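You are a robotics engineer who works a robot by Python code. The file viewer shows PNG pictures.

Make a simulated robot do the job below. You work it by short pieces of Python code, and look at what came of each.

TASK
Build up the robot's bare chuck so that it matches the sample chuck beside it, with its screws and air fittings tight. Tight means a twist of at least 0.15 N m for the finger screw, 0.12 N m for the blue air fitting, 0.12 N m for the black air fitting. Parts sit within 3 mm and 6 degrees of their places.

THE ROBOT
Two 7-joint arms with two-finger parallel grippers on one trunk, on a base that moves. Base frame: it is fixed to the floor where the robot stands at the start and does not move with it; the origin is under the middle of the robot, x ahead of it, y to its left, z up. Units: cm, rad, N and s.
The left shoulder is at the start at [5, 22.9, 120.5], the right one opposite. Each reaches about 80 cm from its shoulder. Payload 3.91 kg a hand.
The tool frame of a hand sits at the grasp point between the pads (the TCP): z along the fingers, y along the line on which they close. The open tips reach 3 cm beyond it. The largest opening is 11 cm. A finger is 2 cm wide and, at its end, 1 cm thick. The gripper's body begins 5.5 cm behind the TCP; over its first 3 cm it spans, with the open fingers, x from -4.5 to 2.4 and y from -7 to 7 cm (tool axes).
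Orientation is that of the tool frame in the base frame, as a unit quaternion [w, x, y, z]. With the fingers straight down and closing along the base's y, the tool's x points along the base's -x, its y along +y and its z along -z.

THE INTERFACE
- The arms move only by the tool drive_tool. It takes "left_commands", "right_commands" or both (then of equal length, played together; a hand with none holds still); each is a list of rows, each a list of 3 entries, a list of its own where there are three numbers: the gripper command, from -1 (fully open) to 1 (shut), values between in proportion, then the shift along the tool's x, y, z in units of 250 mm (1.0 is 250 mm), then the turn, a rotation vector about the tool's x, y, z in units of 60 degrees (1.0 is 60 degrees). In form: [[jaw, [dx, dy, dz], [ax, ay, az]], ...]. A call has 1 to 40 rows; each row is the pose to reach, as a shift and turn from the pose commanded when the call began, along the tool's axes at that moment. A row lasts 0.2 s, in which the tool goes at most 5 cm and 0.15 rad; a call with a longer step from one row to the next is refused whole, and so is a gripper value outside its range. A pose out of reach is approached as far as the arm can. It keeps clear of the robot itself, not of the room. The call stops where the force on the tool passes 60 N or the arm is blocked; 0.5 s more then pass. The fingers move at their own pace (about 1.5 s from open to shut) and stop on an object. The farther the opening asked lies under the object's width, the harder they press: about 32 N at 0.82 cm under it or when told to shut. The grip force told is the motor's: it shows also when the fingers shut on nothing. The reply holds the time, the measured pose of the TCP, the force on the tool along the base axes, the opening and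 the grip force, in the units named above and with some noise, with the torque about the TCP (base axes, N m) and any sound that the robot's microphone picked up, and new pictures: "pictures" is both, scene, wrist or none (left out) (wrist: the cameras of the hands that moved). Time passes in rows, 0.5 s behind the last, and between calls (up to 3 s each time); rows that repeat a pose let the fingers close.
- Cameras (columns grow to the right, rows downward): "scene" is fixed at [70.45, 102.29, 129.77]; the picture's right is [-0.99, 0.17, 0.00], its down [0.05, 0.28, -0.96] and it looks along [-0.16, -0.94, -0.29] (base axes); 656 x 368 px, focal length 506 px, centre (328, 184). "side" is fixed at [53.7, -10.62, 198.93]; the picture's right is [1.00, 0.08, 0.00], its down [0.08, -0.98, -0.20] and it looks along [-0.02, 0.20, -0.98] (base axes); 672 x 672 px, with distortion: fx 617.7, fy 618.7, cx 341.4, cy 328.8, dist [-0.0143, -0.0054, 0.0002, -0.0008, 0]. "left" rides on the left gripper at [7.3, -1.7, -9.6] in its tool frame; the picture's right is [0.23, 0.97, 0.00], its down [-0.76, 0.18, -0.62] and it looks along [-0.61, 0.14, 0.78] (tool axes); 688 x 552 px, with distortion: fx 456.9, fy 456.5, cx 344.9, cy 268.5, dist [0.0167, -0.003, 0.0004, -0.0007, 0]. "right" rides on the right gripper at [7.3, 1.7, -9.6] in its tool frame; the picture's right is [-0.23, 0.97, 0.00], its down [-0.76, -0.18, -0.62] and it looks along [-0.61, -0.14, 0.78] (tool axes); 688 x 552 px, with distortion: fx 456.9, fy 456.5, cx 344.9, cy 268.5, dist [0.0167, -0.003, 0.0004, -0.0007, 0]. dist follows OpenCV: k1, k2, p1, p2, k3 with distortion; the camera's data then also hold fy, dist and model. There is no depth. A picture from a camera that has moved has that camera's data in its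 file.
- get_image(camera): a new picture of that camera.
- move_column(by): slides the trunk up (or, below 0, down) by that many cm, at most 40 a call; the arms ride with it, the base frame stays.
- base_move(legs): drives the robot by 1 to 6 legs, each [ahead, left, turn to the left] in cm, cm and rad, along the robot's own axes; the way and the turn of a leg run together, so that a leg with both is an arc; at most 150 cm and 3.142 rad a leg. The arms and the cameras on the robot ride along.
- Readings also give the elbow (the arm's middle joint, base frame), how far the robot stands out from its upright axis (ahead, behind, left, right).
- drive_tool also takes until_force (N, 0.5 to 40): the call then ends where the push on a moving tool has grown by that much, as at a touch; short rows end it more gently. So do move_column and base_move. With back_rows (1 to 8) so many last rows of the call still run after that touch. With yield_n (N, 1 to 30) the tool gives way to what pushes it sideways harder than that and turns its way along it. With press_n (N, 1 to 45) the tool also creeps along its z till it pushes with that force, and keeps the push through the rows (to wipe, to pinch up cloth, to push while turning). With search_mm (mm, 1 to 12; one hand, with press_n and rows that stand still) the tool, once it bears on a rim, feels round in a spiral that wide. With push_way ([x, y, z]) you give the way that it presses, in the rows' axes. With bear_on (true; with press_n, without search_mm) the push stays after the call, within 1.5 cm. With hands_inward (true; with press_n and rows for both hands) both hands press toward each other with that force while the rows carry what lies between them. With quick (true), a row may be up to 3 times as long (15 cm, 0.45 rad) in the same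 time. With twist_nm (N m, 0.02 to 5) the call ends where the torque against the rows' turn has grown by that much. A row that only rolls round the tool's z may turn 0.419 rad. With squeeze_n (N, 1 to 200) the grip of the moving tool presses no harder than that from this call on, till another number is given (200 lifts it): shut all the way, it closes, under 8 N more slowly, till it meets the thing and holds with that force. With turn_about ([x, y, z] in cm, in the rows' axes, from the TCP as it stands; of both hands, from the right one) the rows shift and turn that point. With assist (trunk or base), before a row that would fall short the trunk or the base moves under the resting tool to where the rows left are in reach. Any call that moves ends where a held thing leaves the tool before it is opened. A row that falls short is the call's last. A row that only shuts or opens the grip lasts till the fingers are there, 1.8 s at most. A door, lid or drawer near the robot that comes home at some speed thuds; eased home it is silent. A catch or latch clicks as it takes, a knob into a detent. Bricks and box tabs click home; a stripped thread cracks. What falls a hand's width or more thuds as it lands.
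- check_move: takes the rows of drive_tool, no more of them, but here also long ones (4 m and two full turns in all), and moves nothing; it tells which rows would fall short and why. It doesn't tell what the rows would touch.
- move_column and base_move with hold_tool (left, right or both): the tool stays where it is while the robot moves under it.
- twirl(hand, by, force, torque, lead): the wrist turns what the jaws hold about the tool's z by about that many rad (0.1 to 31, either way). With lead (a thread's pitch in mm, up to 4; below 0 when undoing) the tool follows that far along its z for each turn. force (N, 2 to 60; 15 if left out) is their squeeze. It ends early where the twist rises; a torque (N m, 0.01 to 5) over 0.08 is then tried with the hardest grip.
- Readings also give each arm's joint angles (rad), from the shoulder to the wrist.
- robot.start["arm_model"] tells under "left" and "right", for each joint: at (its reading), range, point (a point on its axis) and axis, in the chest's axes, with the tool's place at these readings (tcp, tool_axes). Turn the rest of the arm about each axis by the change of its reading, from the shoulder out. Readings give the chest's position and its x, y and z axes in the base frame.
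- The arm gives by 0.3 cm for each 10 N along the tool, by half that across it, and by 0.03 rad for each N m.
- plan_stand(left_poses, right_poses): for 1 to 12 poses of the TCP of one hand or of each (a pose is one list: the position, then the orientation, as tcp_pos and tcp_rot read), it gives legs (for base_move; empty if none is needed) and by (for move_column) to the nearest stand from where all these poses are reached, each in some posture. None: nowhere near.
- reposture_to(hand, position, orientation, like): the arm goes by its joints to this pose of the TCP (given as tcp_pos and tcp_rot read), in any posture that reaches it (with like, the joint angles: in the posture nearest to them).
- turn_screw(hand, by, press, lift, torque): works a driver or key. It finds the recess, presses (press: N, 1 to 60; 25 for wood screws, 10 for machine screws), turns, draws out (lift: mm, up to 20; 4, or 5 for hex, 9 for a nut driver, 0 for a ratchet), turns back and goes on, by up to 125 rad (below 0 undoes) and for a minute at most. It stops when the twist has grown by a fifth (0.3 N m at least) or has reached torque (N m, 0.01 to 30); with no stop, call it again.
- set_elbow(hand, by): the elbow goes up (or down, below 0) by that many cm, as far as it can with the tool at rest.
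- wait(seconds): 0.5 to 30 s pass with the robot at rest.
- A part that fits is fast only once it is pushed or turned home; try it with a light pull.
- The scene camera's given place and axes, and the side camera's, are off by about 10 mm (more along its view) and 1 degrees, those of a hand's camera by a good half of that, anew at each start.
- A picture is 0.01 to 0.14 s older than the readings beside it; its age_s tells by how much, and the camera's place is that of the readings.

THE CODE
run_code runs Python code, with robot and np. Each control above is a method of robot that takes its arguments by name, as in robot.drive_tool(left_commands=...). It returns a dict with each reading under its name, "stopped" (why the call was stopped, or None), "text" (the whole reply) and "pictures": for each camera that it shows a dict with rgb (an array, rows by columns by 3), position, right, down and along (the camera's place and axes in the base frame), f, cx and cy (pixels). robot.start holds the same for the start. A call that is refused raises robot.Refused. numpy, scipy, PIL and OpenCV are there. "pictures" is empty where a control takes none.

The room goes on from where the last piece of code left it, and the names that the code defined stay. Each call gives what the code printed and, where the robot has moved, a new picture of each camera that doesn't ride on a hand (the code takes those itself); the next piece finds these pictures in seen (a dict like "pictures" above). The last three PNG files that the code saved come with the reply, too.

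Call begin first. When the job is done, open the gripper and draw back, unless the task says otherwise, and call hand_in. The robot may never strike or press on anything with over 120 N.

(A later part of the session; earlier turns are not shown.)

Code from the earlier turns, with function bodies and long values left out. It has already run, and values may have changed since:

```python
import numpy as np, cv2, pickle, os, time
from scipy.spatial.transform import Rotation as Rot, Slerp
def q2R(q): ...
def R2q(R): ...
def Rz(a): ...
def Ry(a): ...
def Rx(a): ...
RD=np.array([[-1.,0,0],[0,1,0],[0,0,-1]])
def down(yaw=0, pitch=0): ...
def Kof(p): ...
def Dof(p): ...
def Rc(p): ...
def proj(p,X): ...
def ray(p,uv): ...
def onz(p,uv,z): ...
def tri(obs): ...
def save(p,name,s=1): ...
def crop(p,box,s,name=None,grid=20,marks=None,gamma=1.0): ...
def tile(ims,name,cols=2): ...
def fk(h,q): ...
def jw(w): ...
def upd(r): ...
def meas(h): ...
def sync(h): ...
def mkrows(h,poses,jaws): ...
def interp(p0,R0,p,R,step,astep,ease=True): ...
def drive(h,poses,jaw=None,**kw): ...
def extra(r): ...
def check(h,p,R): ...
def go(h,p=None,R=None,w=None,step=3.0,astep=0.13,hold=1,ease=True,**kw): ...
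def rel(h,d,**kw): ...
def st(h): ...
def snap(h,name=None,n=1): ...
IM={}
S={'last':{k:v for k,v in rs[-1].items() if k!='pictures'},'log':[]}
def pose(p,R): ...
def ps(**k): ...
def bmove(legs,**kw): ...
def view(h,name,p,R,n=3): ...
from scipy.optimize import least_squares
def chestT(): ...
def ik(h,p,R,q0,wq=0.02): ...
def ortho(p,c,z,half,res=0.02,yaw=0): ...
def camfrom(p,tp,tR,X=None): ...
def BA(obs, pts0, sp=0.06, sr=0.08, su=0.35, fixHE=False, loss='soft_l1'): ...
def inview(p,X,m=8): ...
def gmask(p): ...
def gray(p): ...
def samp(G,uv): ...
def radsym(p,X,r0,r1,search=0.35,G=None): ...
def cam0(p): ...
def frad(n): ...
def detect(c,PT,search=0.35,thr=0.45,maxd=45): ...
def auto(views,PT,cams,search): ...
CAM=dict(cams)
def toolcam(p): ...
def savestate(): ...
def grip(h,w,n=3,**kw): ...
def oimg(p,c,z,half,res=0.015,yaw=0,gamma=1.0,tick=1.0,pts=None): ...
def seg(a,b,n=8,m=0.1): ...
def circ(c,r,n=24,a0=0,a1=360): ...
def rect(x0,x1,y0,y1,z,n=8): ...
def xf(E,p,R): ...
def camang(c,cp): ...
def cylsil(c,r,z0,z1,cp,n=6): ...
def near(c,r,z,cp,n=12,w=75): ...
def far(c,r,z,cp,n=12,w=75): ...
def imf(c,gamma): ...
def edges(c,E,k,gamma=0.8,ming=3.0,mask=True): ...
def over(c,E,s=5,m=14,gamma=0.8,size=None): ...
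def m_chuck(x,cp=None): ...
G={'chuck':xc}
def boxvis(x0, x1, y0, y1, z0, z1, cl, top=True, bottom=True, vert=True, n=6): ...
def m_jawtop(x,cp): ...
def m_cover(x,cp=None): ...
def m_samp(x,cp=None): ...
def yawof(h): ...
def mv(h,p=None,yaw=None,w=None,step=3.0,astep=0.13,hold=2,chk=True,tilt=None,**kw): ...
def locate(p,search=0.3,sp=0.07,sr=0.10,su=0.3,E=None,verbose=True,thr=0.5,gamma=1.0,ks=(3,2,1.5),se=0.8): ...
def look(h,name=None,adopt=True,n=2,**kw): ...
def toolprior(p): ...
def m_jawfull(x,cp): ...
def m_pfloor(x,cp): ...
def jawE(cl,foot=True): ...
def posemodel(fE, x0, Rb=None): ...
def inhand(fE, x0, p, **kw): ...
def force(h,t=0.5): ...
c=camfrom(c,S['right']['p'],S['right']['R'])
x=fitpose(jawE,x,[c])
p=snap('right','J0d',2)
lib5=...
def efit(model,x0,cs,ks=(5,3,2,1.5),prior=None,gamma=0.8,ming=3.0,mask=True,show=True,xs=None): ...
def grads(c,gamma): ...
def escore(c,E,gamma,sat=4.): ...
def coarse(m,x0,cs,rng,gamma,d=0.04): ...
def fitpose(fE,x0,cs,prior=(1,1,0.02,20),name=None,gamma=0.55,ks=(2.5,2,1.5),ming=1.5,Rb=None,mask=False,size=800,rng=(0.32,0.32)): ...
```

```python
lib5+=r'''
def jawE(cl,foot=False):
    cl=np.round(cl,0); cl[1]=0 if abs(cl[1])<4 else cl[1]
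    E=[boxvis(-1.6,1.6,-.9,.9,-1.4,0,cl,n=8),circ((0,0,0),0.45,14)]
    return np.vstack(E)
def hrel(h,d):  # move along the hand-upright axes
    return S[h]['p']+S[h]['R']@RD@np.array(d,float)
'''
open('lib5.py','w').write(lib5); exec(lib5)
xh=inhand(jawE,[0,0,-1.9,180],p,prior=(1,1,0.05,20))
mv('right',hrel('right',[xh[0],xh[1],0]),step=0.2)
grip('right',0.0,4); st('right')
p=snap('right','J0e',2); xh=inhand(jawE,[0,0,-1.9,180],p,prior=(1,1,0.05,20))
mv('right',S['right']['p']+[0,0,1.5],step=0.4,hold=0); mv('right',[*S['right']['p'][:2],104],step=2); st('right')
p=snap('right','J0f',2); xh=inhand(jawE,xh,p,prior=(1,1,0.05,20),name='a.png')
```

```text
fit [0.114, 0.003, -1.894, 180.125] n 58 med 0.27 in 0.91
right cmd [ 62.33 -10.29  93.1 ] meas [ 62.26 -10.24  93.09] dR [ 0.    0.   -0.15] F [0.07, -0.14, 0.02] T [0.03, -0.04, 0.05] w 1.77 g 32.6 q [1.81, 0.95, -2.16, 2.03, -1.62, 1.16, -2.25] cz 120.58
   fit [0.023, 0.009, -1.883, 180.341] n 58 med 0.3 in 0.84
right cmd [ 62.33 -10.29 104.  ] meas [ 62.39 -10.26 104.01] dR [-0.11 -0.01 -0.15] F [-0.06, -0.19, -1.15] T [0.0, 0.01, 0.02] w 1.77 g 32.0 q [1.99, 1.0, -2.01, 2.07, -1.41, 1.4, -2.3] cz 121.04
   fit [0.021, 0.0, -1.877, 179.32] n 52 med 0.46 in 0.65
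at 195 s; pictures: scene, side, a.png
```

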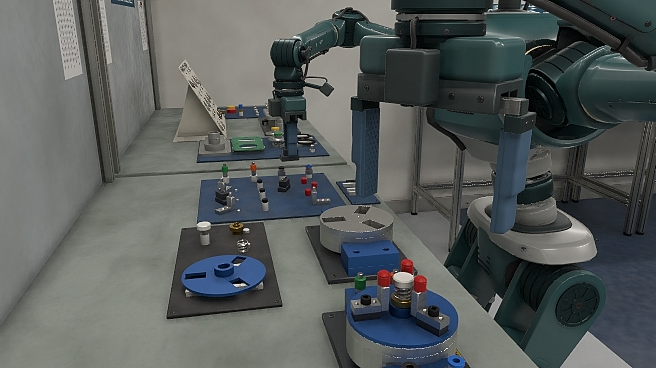

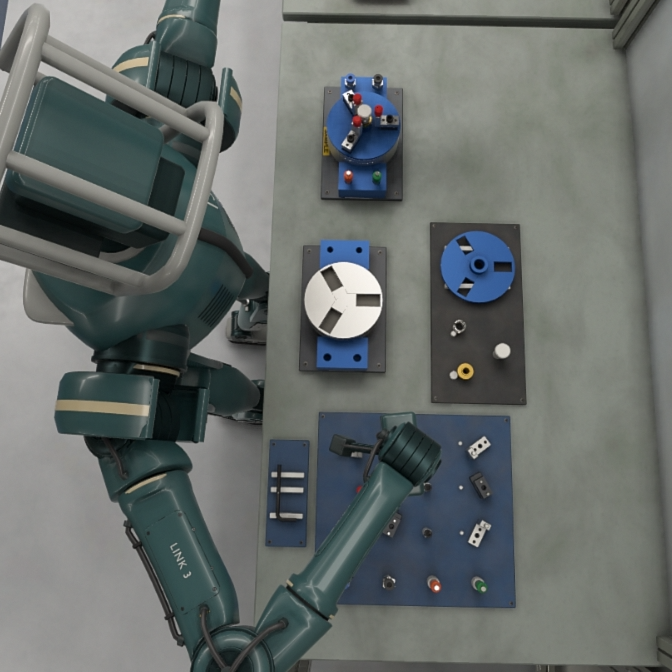

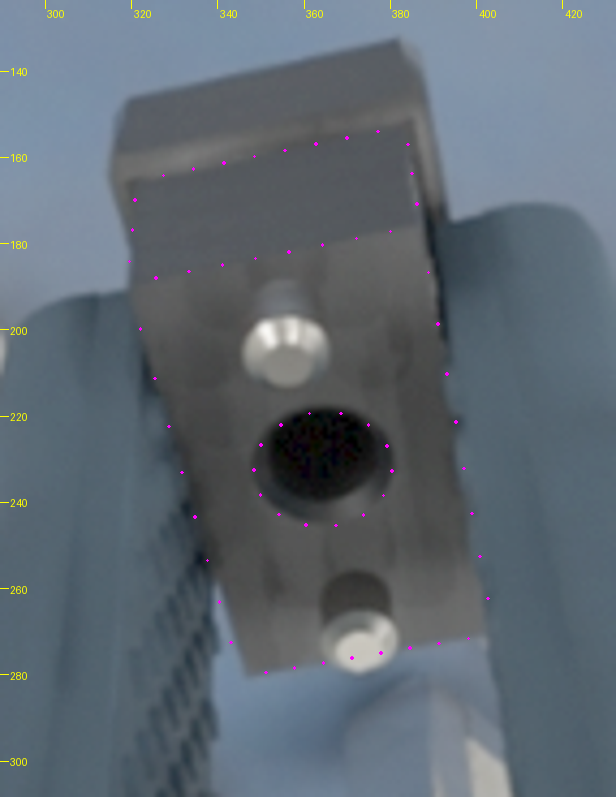

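```python
lib5+=r'''
def m_chuck(x,cp=None):
    cx,cy,z,a,r0,r1,w,R=x
    return np.vstack([xf(rect(r0,r1,-w/2,w/2,0),(cx,cy,z),Rz(a+120*i)) for i in range(3)]+[circ((cx,cy,z),R,48)])
def chuckE(skip=()):
    E=m_chuck(G['chuck']); keep=np.ones(len(E),bool)
    for i in skip: keep[32*i:32*i+32]=False
    return E[keep]
def cpos(i,r,z=0):
    cx,cy,_,a=G['chuck'][:4]; t=np.radians(a+120*i); return np.array([cx+r*np.cos(t),cy+r*np.sin(t),z])
def tcpfor(P,yaw,xh):  # TCP that puts the in-hand point xh at P
    return np.array(P,float)-Rz(yaw)@np.array(xh[:3])
def servo(h,tgt,yaw,E=None,n=3,tol=0.025,name='srv',**kw):
    for i in range(n):
        c=look(h,name,E=E,**kw); e=np.array(tgt)-c['tool'][0]; ea=np.degrees(Rot.from_matrix(c['tool'][1]@down(yaw).T).magnitude())
        if np.abs(e[:2]).max()<tol and abs(e[2])<0.1 and ea<0.25: break
        if i<n-1: mv(h,tgt,yaw,step=0.3)
    print('   servo err',e.round(3),round(ea,2)); return c
'''
open('lib5.py','w').write(lib5); exec(lib5)
xh=np.array([0.01,0,-1.88]); yaw=122.8-180
T=tcpfor(cpos(1,4.6),yaw,xh)
mv('right',[T[0],T[1],104],yaw); c=look('right','J0g',E=chuckE([1]))
mv('right',[T[0],T[1],99.75],yaw,step=1.2); c=servo('right',[T[0],T[1],99.75],yaw,E=chuckE([1]))
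crop(c,(0,0,688,450),2,'a.png',marks=proj(c,m_chuck(G['chuck'])[:,:3]),gamma=0.7); st('right')
```

```text
loc ['Hs2', 'Knl', 'Pnr'] [0.3, 0.1, 0.4] edges 31 med 0.19 tool [ 50.308  19.494 103.799] -cmd [ 0.183  0.192 -0.201] dR [-0.17  0.1  -0.09]
   loc ['Hf2', 'Hs2', 'Knl', 'Pfl'] [0.2, 2.0, 0.3, 0.7] edges 37 med 0.18 tool [50.108 19.194 99.893] -cmd [-0.017 -0.109  0.143] dR [0.29 0.08 0.02]
   loc ['Hf2', 'Hs2', 'Knl', 'Pfl'] [0.2, 2.5, 0.1, 0.7] edges 35 med 0.17 tool [50.133 19.363 99.749] -cmd [ 0.008  0.06  -0.001] dR [-0.17  0.17  0.04]
   loc ['Hf2', 'Hs2', 'Knl', 'Pfl'] [0.2, 2.3, 0.4, 0.8] edges 35 med 0.17 tool [50.149 19.249 99.727] -cmd [ 0.024 -0.053 -0.023] dR [ 0.05 -0.06 -0.08]
   servo err [-0.024  0.053  0.023] 0.11
right cmd [50.15 19.25 99.73] meas [50.12 19.28 99.72] dR [-0.11 -0.05 -0.11] F [-0.49, 0.23, -1.34] T [0.03, -0.02, 0.02] w 1.77 g 31.9 q [1.97, -0.01, -1.93, 2.02, -1.34, 1.09, -0.25] cz 121.14
at 202 s; pictures: scene, side, a.png
```

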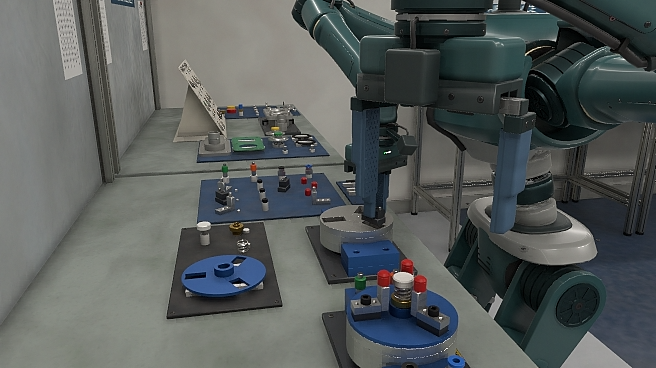

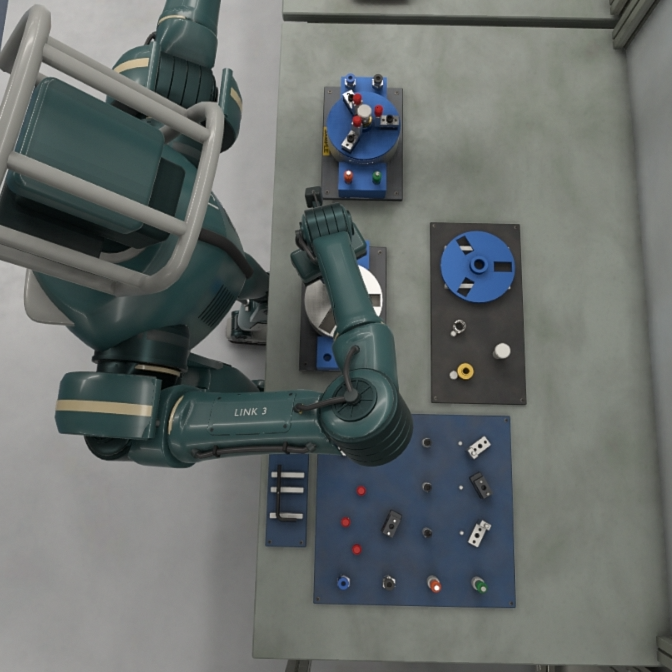

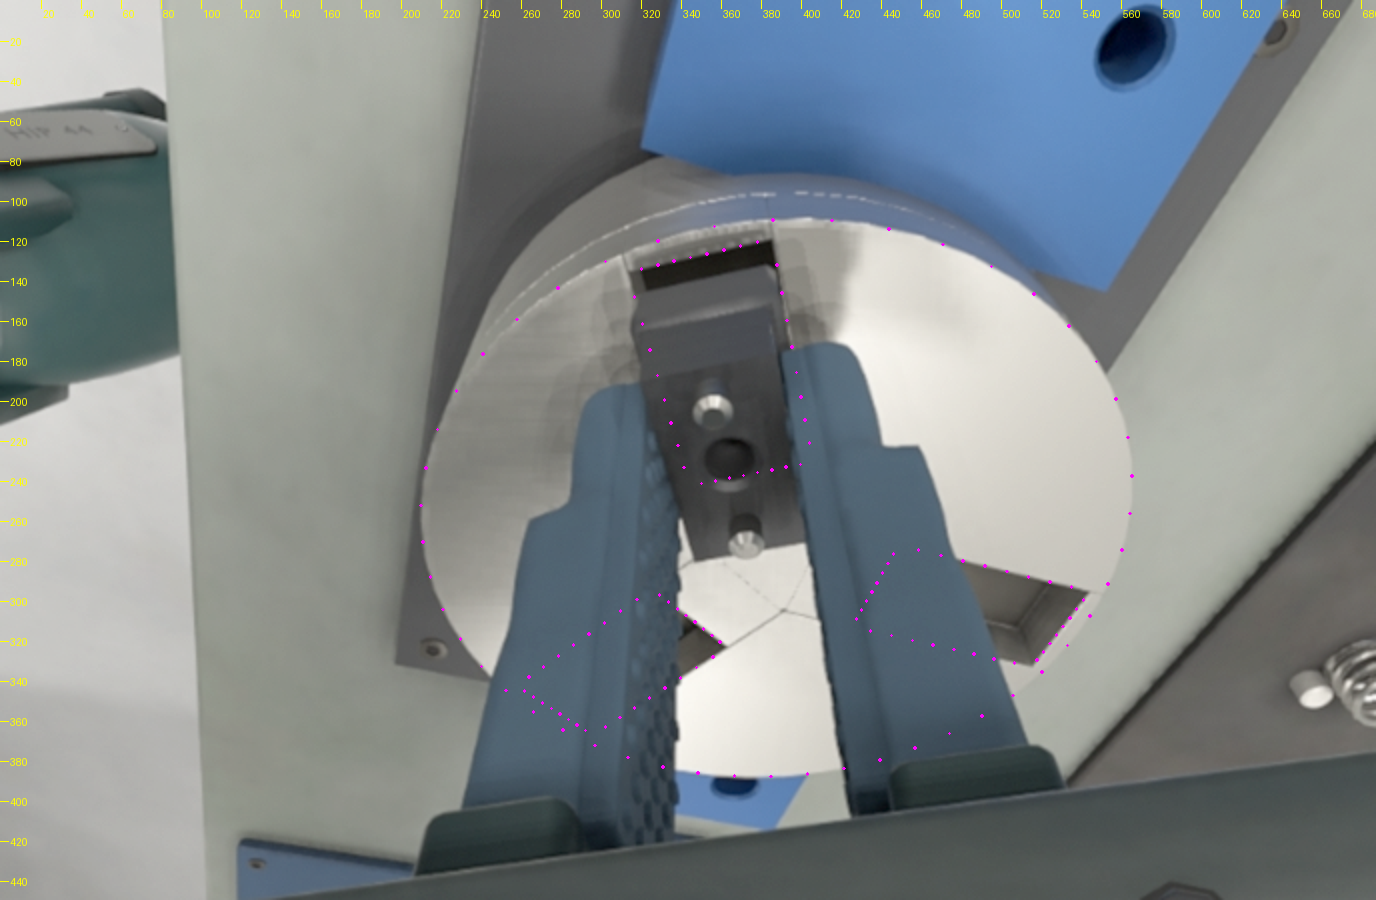

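```python
def probe_pt(c,P=[0,0,4.48]): return c['tool'][0]+c['tool'][1]@np.array(P)
def q(tag):
    c=look('right','srv',adopt=False,E=chuckE([1]),verbose=False); print(tag,c['tool'][0].round(3),probe_pt(c).round(3),np.degrees(Rot.from_matrix(c['tool'][1]@down(yaw).T).as_rotvec()).round(2),proj(c,cpos(1,6.4,94.74))[0].round(2),'cmd',S['right']['p'].round(3))
q('rest'); force('right'); q('wait'); 
for d in ([0,0,0],[0,0,0],[0,0.05,0],[0,0.05,0],[0,-0.05,0],[0,-0.05,0],[0,0,0.5],[0,0,-0.5]):
    go('right',S['right']['p']+d,hold=2); q(str(d))
```

```text
rest [50.148 19.247 99.722] [50.152 19.249 95.242] [ 0.03 -0.05 -0.07] [349.03 127.16] cmd [50.149 19.249 99.727]
wait [50.115 19.292 99.731] [50.12  19.297 95.251] [ 0.06 -0.07 -0.05] [349.48 128.78] cmd [50.149 19.249 99.727]
[0, 0, 0] [50.114 19.291 99.731] [50.12  19.296 95.251] [ 0.06 -0.08 -0.04] [349.51 128.75] cmd [50.149 19.249 99.727]
[0, 0, 0] [50.117 19.29  99.73 ] [50.123 19.294 95.25 ] [ 0.05 -0.07 -0.04] [349.45 128.7 ] cmd [50.149 19.249 99.727]
[0, 0.05, 0] [50.117 19.289 99.73 ] [50.123 19.293 95.25 ] [ 0.05 -0.07 -0.04] [349.46 128.65] cmd [50.149 19.299 99.727]
[0, 0.05, 0] [50.117 19.289 99.729] [50.123 19.293 95.249] [ 0.05 -0.07 -0.04] [349.45 128.65] cmd [50.149 19.349 99.727]
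[0, -0.05, 0] [50.117 19.289 99.73 ] [50.123 19.294 95.25 ] [ 0.05 -0.07 -0.04] [349.45 128.67] cmd [50.149 19.299 99.727]
[0, -0.05, 0] [50.116 19.288 99.731] [50.122 19.293 95.251] [ 0.06 -0.07 -0.03] [349.49 128.65] cmd [50.149 19.249 99.727]
[0, 0, 0.5] [ 50.123  19.253 100.256] [50.129 19.259 95.776] [ 0.08 -0.08 -0.05] [349.48 121.28] cmd [ 50.149  19.249 100.227]
[0, 0, -0.5] [50.118 19.21  99.723] [50.124 19.212 95.243] [ 0.03 -0.08 -0.05] [350.3  126.33] cmd [50.149 19.249 99.727]
at 208 s; pictures: scene, side
```

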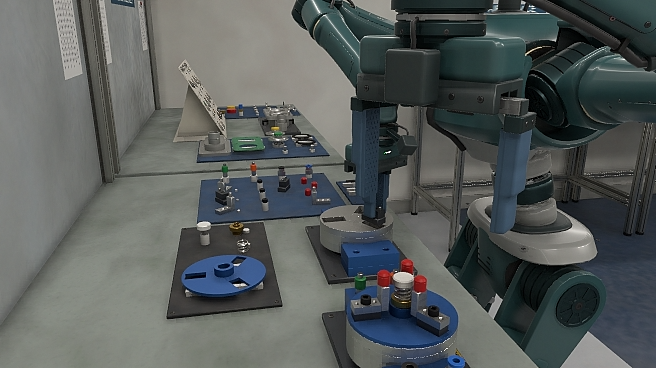

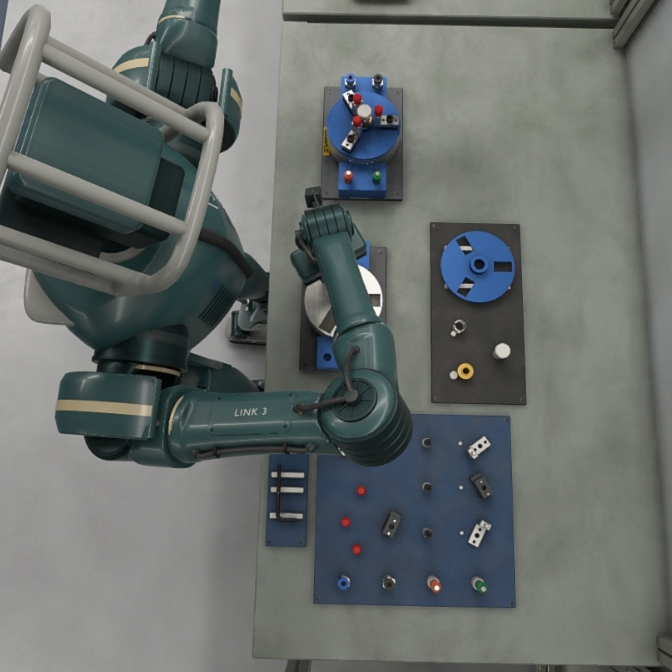

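```python
def q(tag):
    c=look('right','srv',adopt=False,E=chuckE([1]),verbose=False,n=1); print(tag,(probe_pt(c)-S['right']['p']+[0,0,4.48]).round(3),np.degrees(Rot.from_matrix(c['tool'][1]@down(yaw).T).as_rotvec()).round(2),'cmd',S['right']['p'].round(3),S['last']['clock'],S['last']['chest position'])
for i in range(3): force('right'); q('wait')
for d in ([0,0.05,0.5],[0,0.05,-0.5],[0.05,0,0.5],[0.05,0,-0.5],[-0.1,-0.1,0],[0,0.12,0],[0,-0.12,0]):
    go('right',S['right']['p']+d,hold=2,step=0.15); q(str(d))
    for i in range(2): force('right'); q('   wait')
```

```text
wait [-0.03  -0.029  0.021] [ 0.06 -0.08 -0.04] cmd [50.149 19.249 99.727] 208.5 [22.75, 14.06, 121.14]
wait [-0.022 -0.029  0.025] [ 0.06 -0.09 -0.04] cmd [50.149 19.249 99.727] 209.0 [22.75, 14.06, 121.14]
wait [-0.022 -0.031  0.021] [ 0.06 -0.08 -0.05] cmd [50.149 19.249 99.727] 209.5 [22.75, 14.06, 121.14]
[0, 0.05, 0.5] [0.007 0.051 0.027] [ 0.03 -0.09 -0.02] cmd [ 50.149  19.299 100.227] 211.4 [22.75, 14.06, 121.14]
   wait [0.009 0.051 0.029] [ 0.04 -0.1  -0.03] cmd [ 50.149  19.299 100.227] 211.9 [22.75, 14.06, 121.14]
   wait [0.002 0.05  0.022] [ 0.02 -0.1  -0.03] cmd [ 50.149  19.299 100.227] 212.4 [22.75, 14.06, 121.14]
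[0, 0.05, -0.5] [ 0.021 -0.004 -0.01 ] [ 0.04 -0.08 -0.06] cmd [50.149 19.349 99.727] 214.3 [22.75, 14.06, 121.14]
   wait [ 0.004 -0.002 -0.005] [ 0.04 -0.09 -0.03] cmd [50.149 19.349 99.727] 214.8 [22.75, 14.06, 121.14]
   wait [ 0.011 -0.    -0.004] [ 0.04 -0.09 -0.06] cmd [50.149 19.349 99.727] 215.3 [22.75, 14.06, 121.14]
[0.05, 0, 0.5] [ 0.018 -0.     0.058] [ 0.04 -0.07 -0.03] cmd [ 50.199  19.349 100.227] 217.2 [22.75, 14.06, 121.14]
   wait [0.018 0.001 0.051] [ 0.04 -0.07 -0.04] cmd [ 50.199  19.349 100.227] 217.7 [22.75, 14.06, 121.14]
   wait [0.013 0.002 0.047] [ 0.05 -0.05 -0.04] cmd [ 50.199  19.349 100.227] 218.2 [22.75, 14.06, 121.14]
[0.05, 0, -0.5] [-0.025  0.061  0.006] [ 0.05 -0.04 -0.03] cmd [50.249 19.349 99.727] 220.1 [22.75, 14.06, 121.14]
   wait [-0.03   0.068  0.008] [ 0.05 -0.04 -0.03] cmd [50.249 19.349 99.727] 220.6 [22.75, 14.06, 121.14]
   wait [-0.029  0.068  0.011] [ 0.05 -0.04 -0.04] cmd [50.249 19.349 99.727] 221.1 [22.75, 14.06, 121.14]
[-0.1, -0.1, 0] [ 0.064  0.063 -0.03 ] [ 0.07 -0.06 -0.03] cmd [50.149 19.249 99.727] 221.8 [22.75, 14.06, 121.14]
   wait [ 0.055  0.067 -0.029] [ 0.06 -0.06 -0.03] cmd [50.149 19.249 99.727] 222.3 [22.75, 14.06, 121.14]
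   wait [ 0.054  0.068 -0.031] [ 0.06 -0.07 -0.02] cmd [50.149 19.249 99.727] 222.8 [22.75, 14.06, 121.14]
[0, 0.12, 0] [0.063 0.058 0.026] [ 0.04 -0.06 -0.03] cmd [50.149 19.369 99.727] 223.5 [22.75, 14.06, 121.14]
   wait [0.073 0.049 0.02 ] [ 0.04 -0.06 -0.03] cmd [50.149 19.369 99.727] 224.0 [22.75, 14.06, 121.14]
   wait [0.075 0.046 0.017] [ 0.04 -0.06 -0.04] cmd [50.149 19.369 99.727] 224.5 [22.75, 14.06, 121.14]
[0, -0.12, 0] [ 0.075  0.059 -0.016] [ 0.02 -0.1  -0.02] cmd [50.149 19.249 99.727] 225.2 [22.9, 13.91, 121.02]
   wait [ 0.064  0.066 -0.02 ] [ 0.05 -0.08 -0.03] cmd [50.149 19.249 99.727] 225.7 [22.9, 13.91, 121.02]
   wait [ 0.057  0.07  -0.022] [ 0.06 -0.07 -0.04] cmd [50.149 19.249 99.727] 226.2 [22.9, 13.91, 121.02]
at 226 s; pictures: scene, side
```

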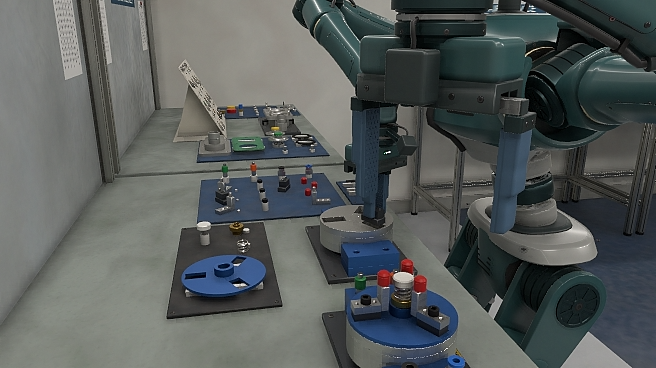

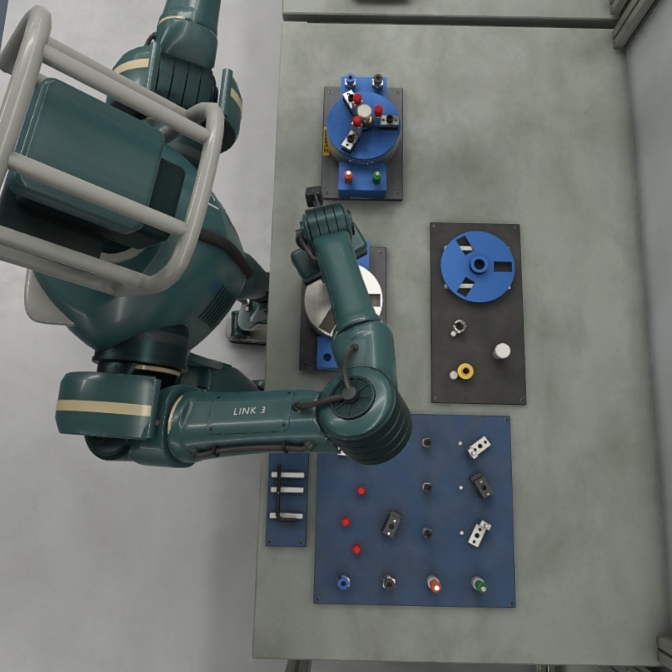

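```python
lib5+=r'''
def lower(h,z,f=6,step=0.1,xy=None,**kw):
    p=S[h]['p'].copy(); p0=p.copy(); R=S[h]['R'].copy()
    if xy is not None: p[:2]=xy[:2]
    p[2]=z; n=max(1,int(np.ceil(abs(p0[2]-z)/step))); m=min(n,2)
    ps=[(np.r_[p0[:2]+(p[:2]-p0[:2])*min(1,(i+1)/m),p0[2]+(z-p0[2])*(i+1)/n],R) for i in range(n)]
    r=drive(h,ps+[ps[-1]],None,until_force=f,**kw); e=extra(r)
    if e and not r['stopped']: print('  ',e)
    elif 'sound' in r['text'] or 'heard' in r['text']: print('  ',e)
    F=force(h); mp=meas(h)[0]; print('   lower: meas',mp,'F',F,'T',S['last'][h+'_wrist_torque'],'w',S['last'][h+'_grip_width'])
    return r
'''
open('lib5.py','w').write(lib5); exec(lib5)
r=lower('right',97.85,f=6,xy=T[:2]-[0.02,0.03]); print(extra(r))
c=look('right','srv',E=chuckE([1]),adopt=False); crop(c,(200,60,560,400),3,'a.png',gamma=0.7)
```

```text
right joints allow a turn about the tool's z of: [3.491, -2.793]
   lower: meas [50.09 19.34 98.03] F [ 0.44 -0.53  2.74] T [0.01, 0.03, 0.0] w 1.77
right joints allow a turn about the tool's z of: [3.491, -2.793]
   loc ['Hf2'] [0.1] edges 32 med 0.16 tool [50.085 19.28  98.013] -cmd [-0.02   0.007  0.163] dR [-0.01 -0.03 -0.04]
at 231 s; pictures: scene, side, a.png
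```

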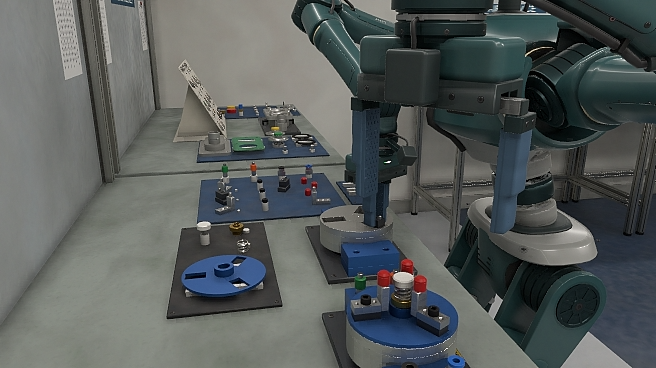

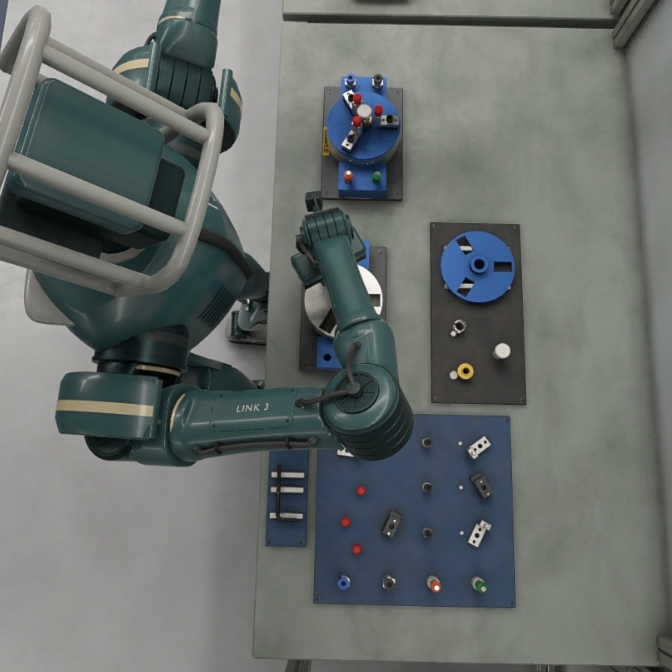

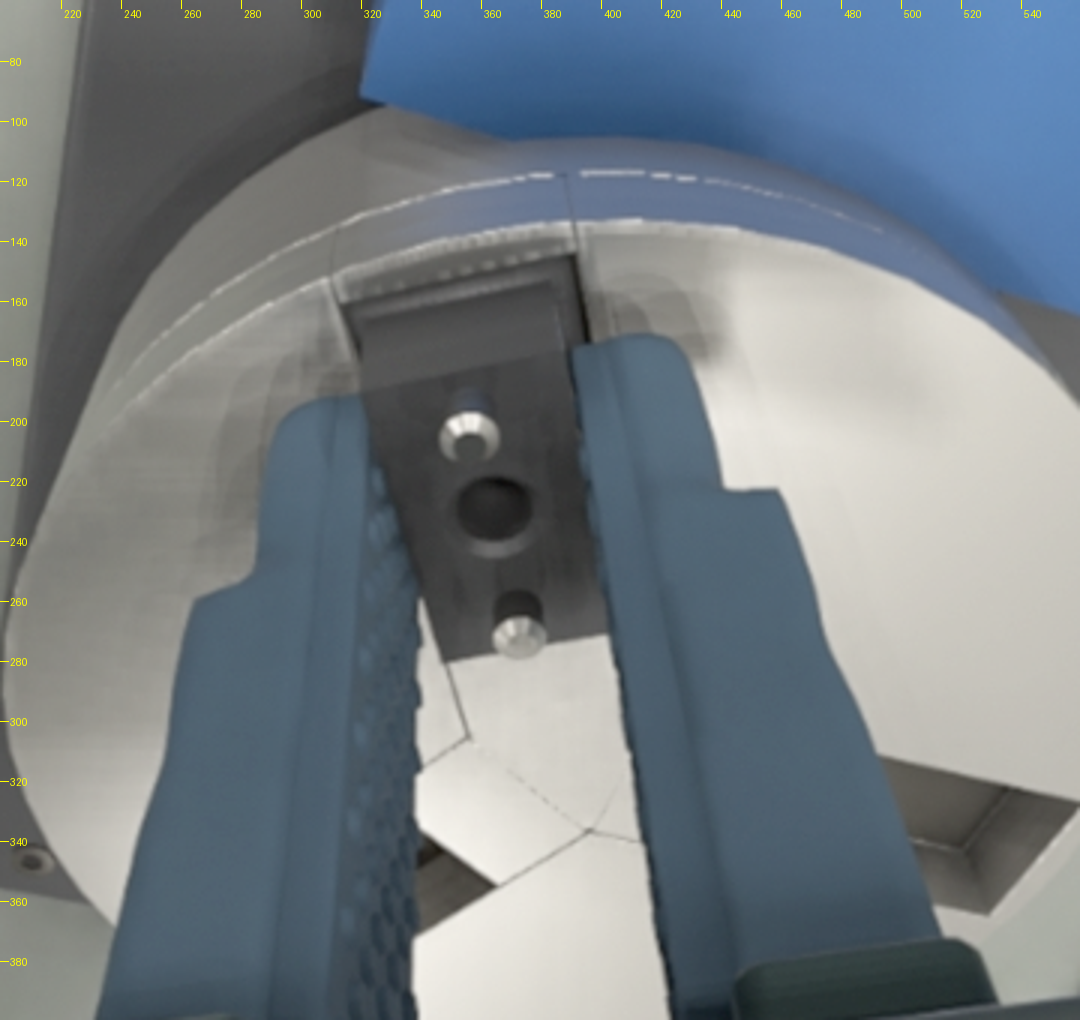

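```python
lib5+=r'''
def release(h,w,up=104,first=1.5):
    grip(h,w,3); p=S[h]['p']
    mv(h,[p[0],p[1],p[2]+first],step=0.5,hold=0,chk=False); mv(h,[p[0],p[1],max(up,p[2]+first+0.5)],step=2,hold=0,chk=False)
def approach(h,fE,X,yaw,ztcp,w,hover=2.0,safe=104,name='a.png',prior=(1,1,0.06,20),off=(0,0),turn=True,**kw):
    # X: world pose (x,y,z,yaw) of the part; off: where the part is to sit in the hand-upright frame
    T=tcpfor([X[0],X[1],0],yaw,[off[0],off[1],0]); T[2]=ztcp+hover
    if S[h]['p'][2]<safe-0.5: mv(h,[*S[h]['p'][:2],safe],hold=0)
    mv(h,[T[0],T[1],safe],yaw,w=w,hold=0); mv(h,T,yaw,step=1.5); force(h)
    p=snap(h,'ap',2); xh=inhand(fE,[off[0],off[1],X[2]-T[2],X[3]-yaw],p,prior=prior,name=name,**kw)
    return xh
def closein(h,fE,xh,ztcp,ayaw=None,off=(0,0),name='b.png',prior=(1,1,0.06,20),**kw):
    yaw=yawof(h); dy=0 if ayaw is None else xh[3]-ayaw
    P=hrel(h,[xh[0],xh[1],0]); dz=ztcp-S[h]['p'][2]; T=tcpfor(P,yaw+dy,[off[0],off[1],0])
    mv(h,[T[0],T[1],S[h]['p'][2]-0.25],yaw+dy,step=0.3,hold=0,chk=False)
    r=mv(h,[T[0],T[1],ztcp],step=0.4,until_force=5,chk=False); force(h)
    p=snap(h,'ci',2); x=inhand(fE,[off[0],off[1],xh[2]-dz,xh[3]-dy],p,prior=prior,name=name,**kw); st(h)
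    return x
def lift(h,z=104,first=1.5,step=0.4):
    p=S[h]['p'].copy(); r=mv(h,p+[0,0,first],step=step,hold=0,chk=False,until_force=15)
    if r['stopped']: return r
    return mv(h,[p[0],p[1],z],step=2,chk=False)
'''
open('lib5.py','w').write(lib5); exec(lib5)
release('right',3.0); force('right'); c=look('right','A1',E=chuckE([1]),adopt=False)
x=fitpose(jawE,[*cpos(1,4.6)[:2],96.13,122.8],[c],name='c.png'); print(cpos(1,4.6))
xh=approach('right',jawE,[63.32,-22.07,91.2,247.8-360],-112.2,93.1,3.2)
xh=closein('right',jawE,xh,93.1,ayaw=0)
```

```text
loc ['Hs2', 'Knl'] [0.3, 0.0] edges 45 med 0.15 tool [ 50.052  19.212 104.039] -cmd [-0.053 -0.06   0.039] dR [ 0.1 -0.1  0. ]
   fit [50.089, 19.24, 96.133, 122.281] n 53 med 0.47 in 0.64
[50.13  19.294  0.   ]
   fit [-0.119, 0.052, -3.925, -0.512] n 51 med 0.18 in 0.86
   fit [-0.02, 0.025, -1.931, 0.328] n 53 med 0.3 in 0.83
right cmd [ 63.41 -21.98  93.1 ] meas [ 63.24 -22.03  93.11] dR [-0.13 -0.22  0.03] F [-0.14, 0.18, -0.02] T [0.01, 0.0, 0.0] w 3.15 g 0.1 q [1.82, 1.23, -2.16, 1.9, -1.61, 1.21, -0.52] cz 120.96
at 246 s; pictures: scene, side, c.png, a.png, b.png
```

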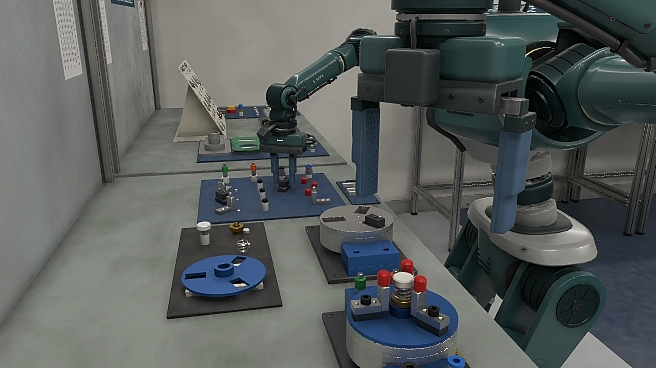

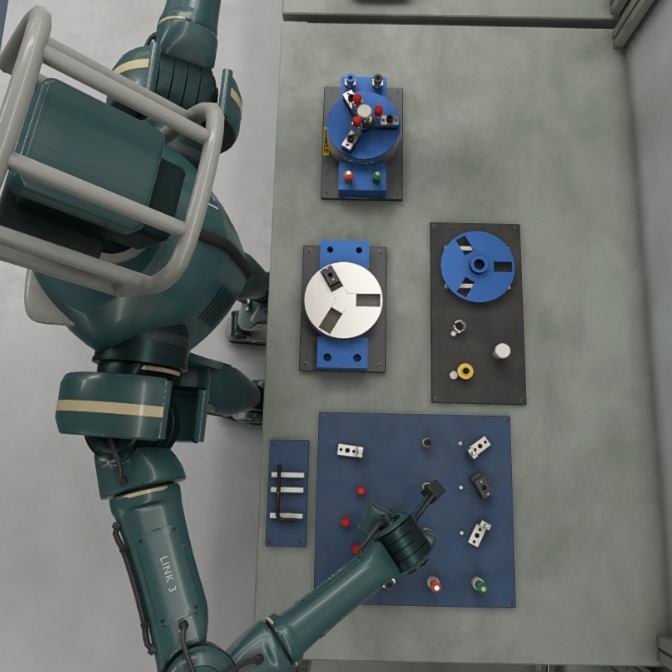

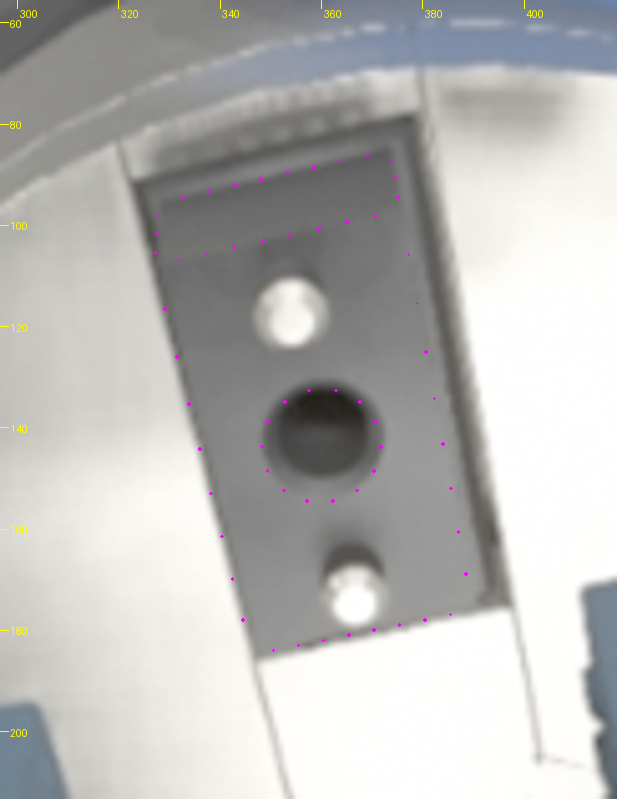

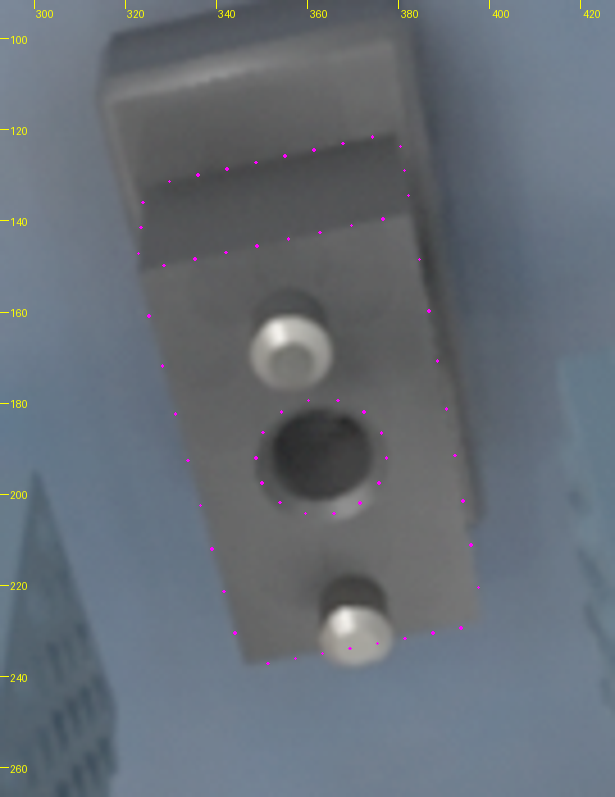

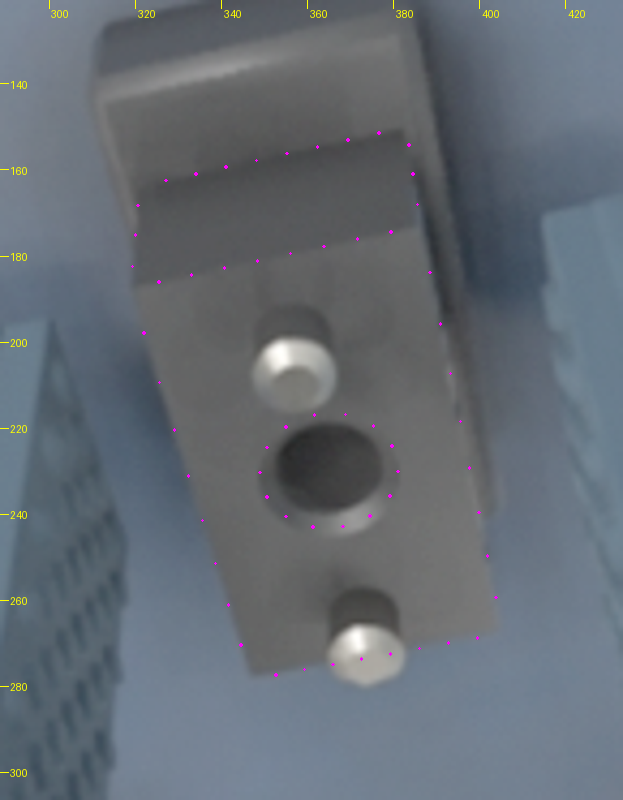

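```python
lib5+=r'''
def hover(h,T,yaw,E,safe=104,n=2,**kw):
    mv(h,[T[0],T[1],safe],yaw,hold=0); mv(h,T,yaw,step=1.5); force(h)
    for i in range(n):
        c=look(h,'srv',E=E,**kw); e=np.array(T)-c['tool'][0]; ea=np.degrees(Rot.from_matrix(c['tool'][1]@down(yaw).T).magnitude())
        if (np.abs(e[:2]).max()<0.1 and ea<0.2) or i==n-1: break
        mv(h,np.array(T)+[0,0,0.2 if abs(e[2])<0.1 and np.linalg.norm(e)<0.15 else 0],yaw,step=0.3,chk=False); force(h)
    return c
'''
open('lib5.py','w').write(lib5); exec(lib5)
grip('right',0,4); lift('right'); st('right'); p=snap('right','h',2); xh=inhand(jawE,xh,p,prior=(1,1,0.04,20),rng=(0.12,0.12),name='b.png')
yaw=242.8-360; T=tcpfor(cpos(2,4.6),yaw,[xh[0],0,0]); T[2]=94.73-xh[2]+2.6+0.5
c=hover('right',T,yaw,chuckE([1,2]))
r=lower('right',T[2]-0.5-1.2-0.15,f=6,xy=T[:2]); print('expected',T[2]-1.7)
c=look('right','srv',E=chuckE([1,2]),adopt=False); crop(c,(200,60,560,400),3,'a.png',gamma=0.7)
```

```text
right cmd [ 63.41 -21.98 104.  ] meas [ 63.37 -22.   104.07] dR [-0.1  -0.06  0.03] F [-0.06, 0.82, -1.29] T [-0.02, 0.01, -0.03] w 1.78 g 32.0 q [2.02, 1.27, -2.03, 1.94, -1.46, 1.5, -0.54] cz 120.99
   fit [-0.018, 0.027, -1.942, 0.248] n 48 med 0.34 in 0.75
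   loc ['Hs2', 'Pfr'] [0.1, 0.1] edges 16 med 0.12 tool [50.474 11.326 99.873] -cmd [-0.038  0.006  0.102] dR [-0.07 -0.14 -0.14]
   loc ['Hs2', 'Pfr'] [0.2, 0.1] edges 16 med 0.14 tool [50.502 11.42  99.673] -cmd [-0.011  0.1   -0.098] dR [-0.05 -0.15 -0.15]
  STOP: stopped in row 19 (right hand): the force on the tool changed by as much as was asked; the commanded pose now lies on the row's line, as far along as the tool got
   lower: meas [50.41 11.26 98.21] F [0.64 0.51 0.29] T [-0.04, 0.01, 0.0] w 1.78
expected 98.07155622127455
   loc ['Hs2', 'Pfr'] [0.2, 0.1] edges 16 med 0.06 tool [50.528 11.314 98.162] -cmd [ 0.118  0.054 -0.048] dR [-0.05  0.02 -0.03]
at 263 s; pictures: scene, side, b.png, a.png
```

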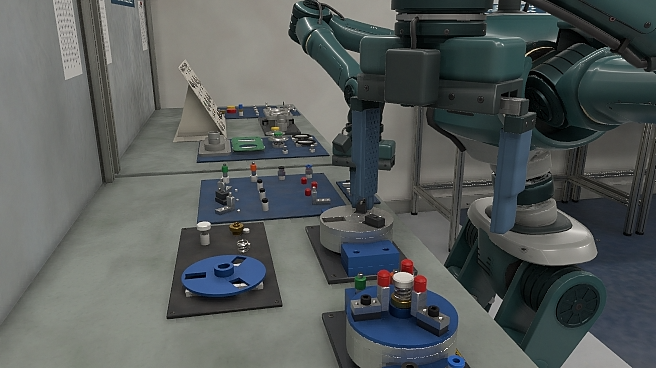

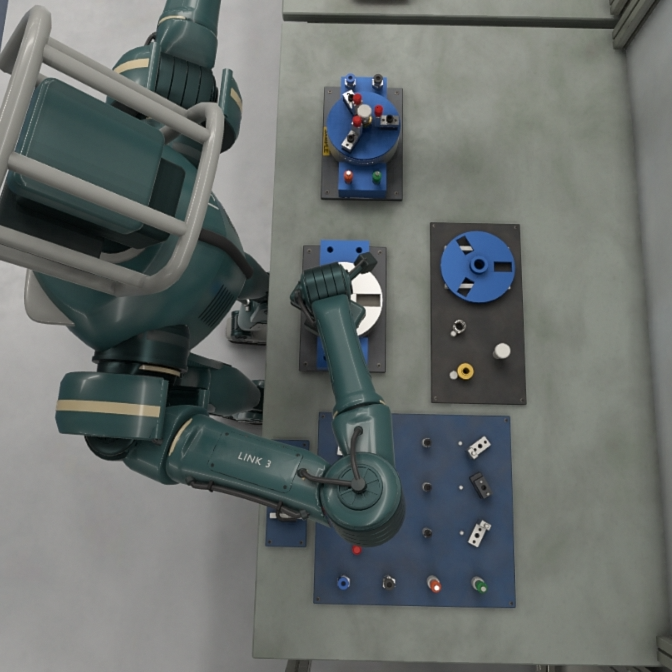

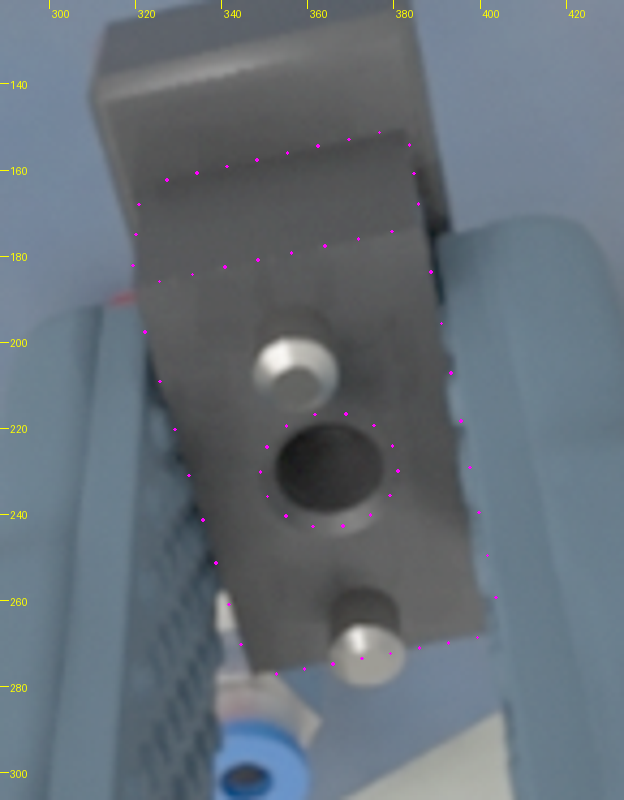

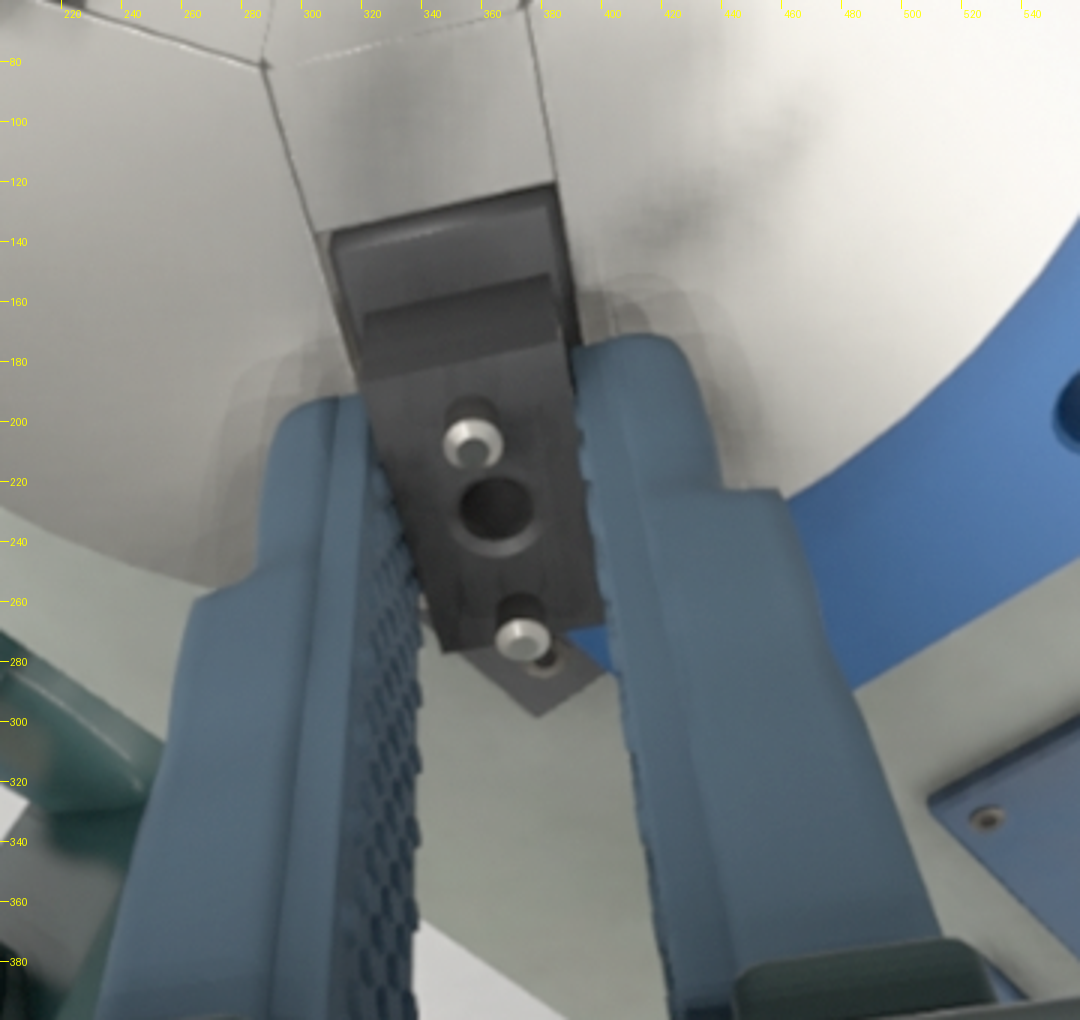

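```python
S['right']['p']=c['tool'][0].copy(); S['right']['R']=c['tool'][1].copy()
release('right',3.0)
xh=approach('right',jawE,[78.59,-14.69,91.2,-57.9],-57.9,93.1,3.2)
xh=closein('right',jawE,xh,93.1,ayaw=0)
```

```text
fit [-0.129, 0.042, -3.872, 0.373] n 55 med 0.24 in 0.8
   fit [-0.034, 0.035, -1.851, -0.198] n 57 med 0.25 in 0.79
right cmd [ 78.56 -14.56  93.1 ] meas [ 78.46 -14.66  93.12] dR [ 0.35 -0.32 -0.11] F [-0.41, -0.35, -0.19] T [-0.04, -0.02, -0.01] w 3.18 g 0.0 q [1.61, 0.7, -1.94, 1.26, -1.43, 1.25, -1.61] cz 120.88
at 277 s; pictures: scene, side, a.png, b.png
```

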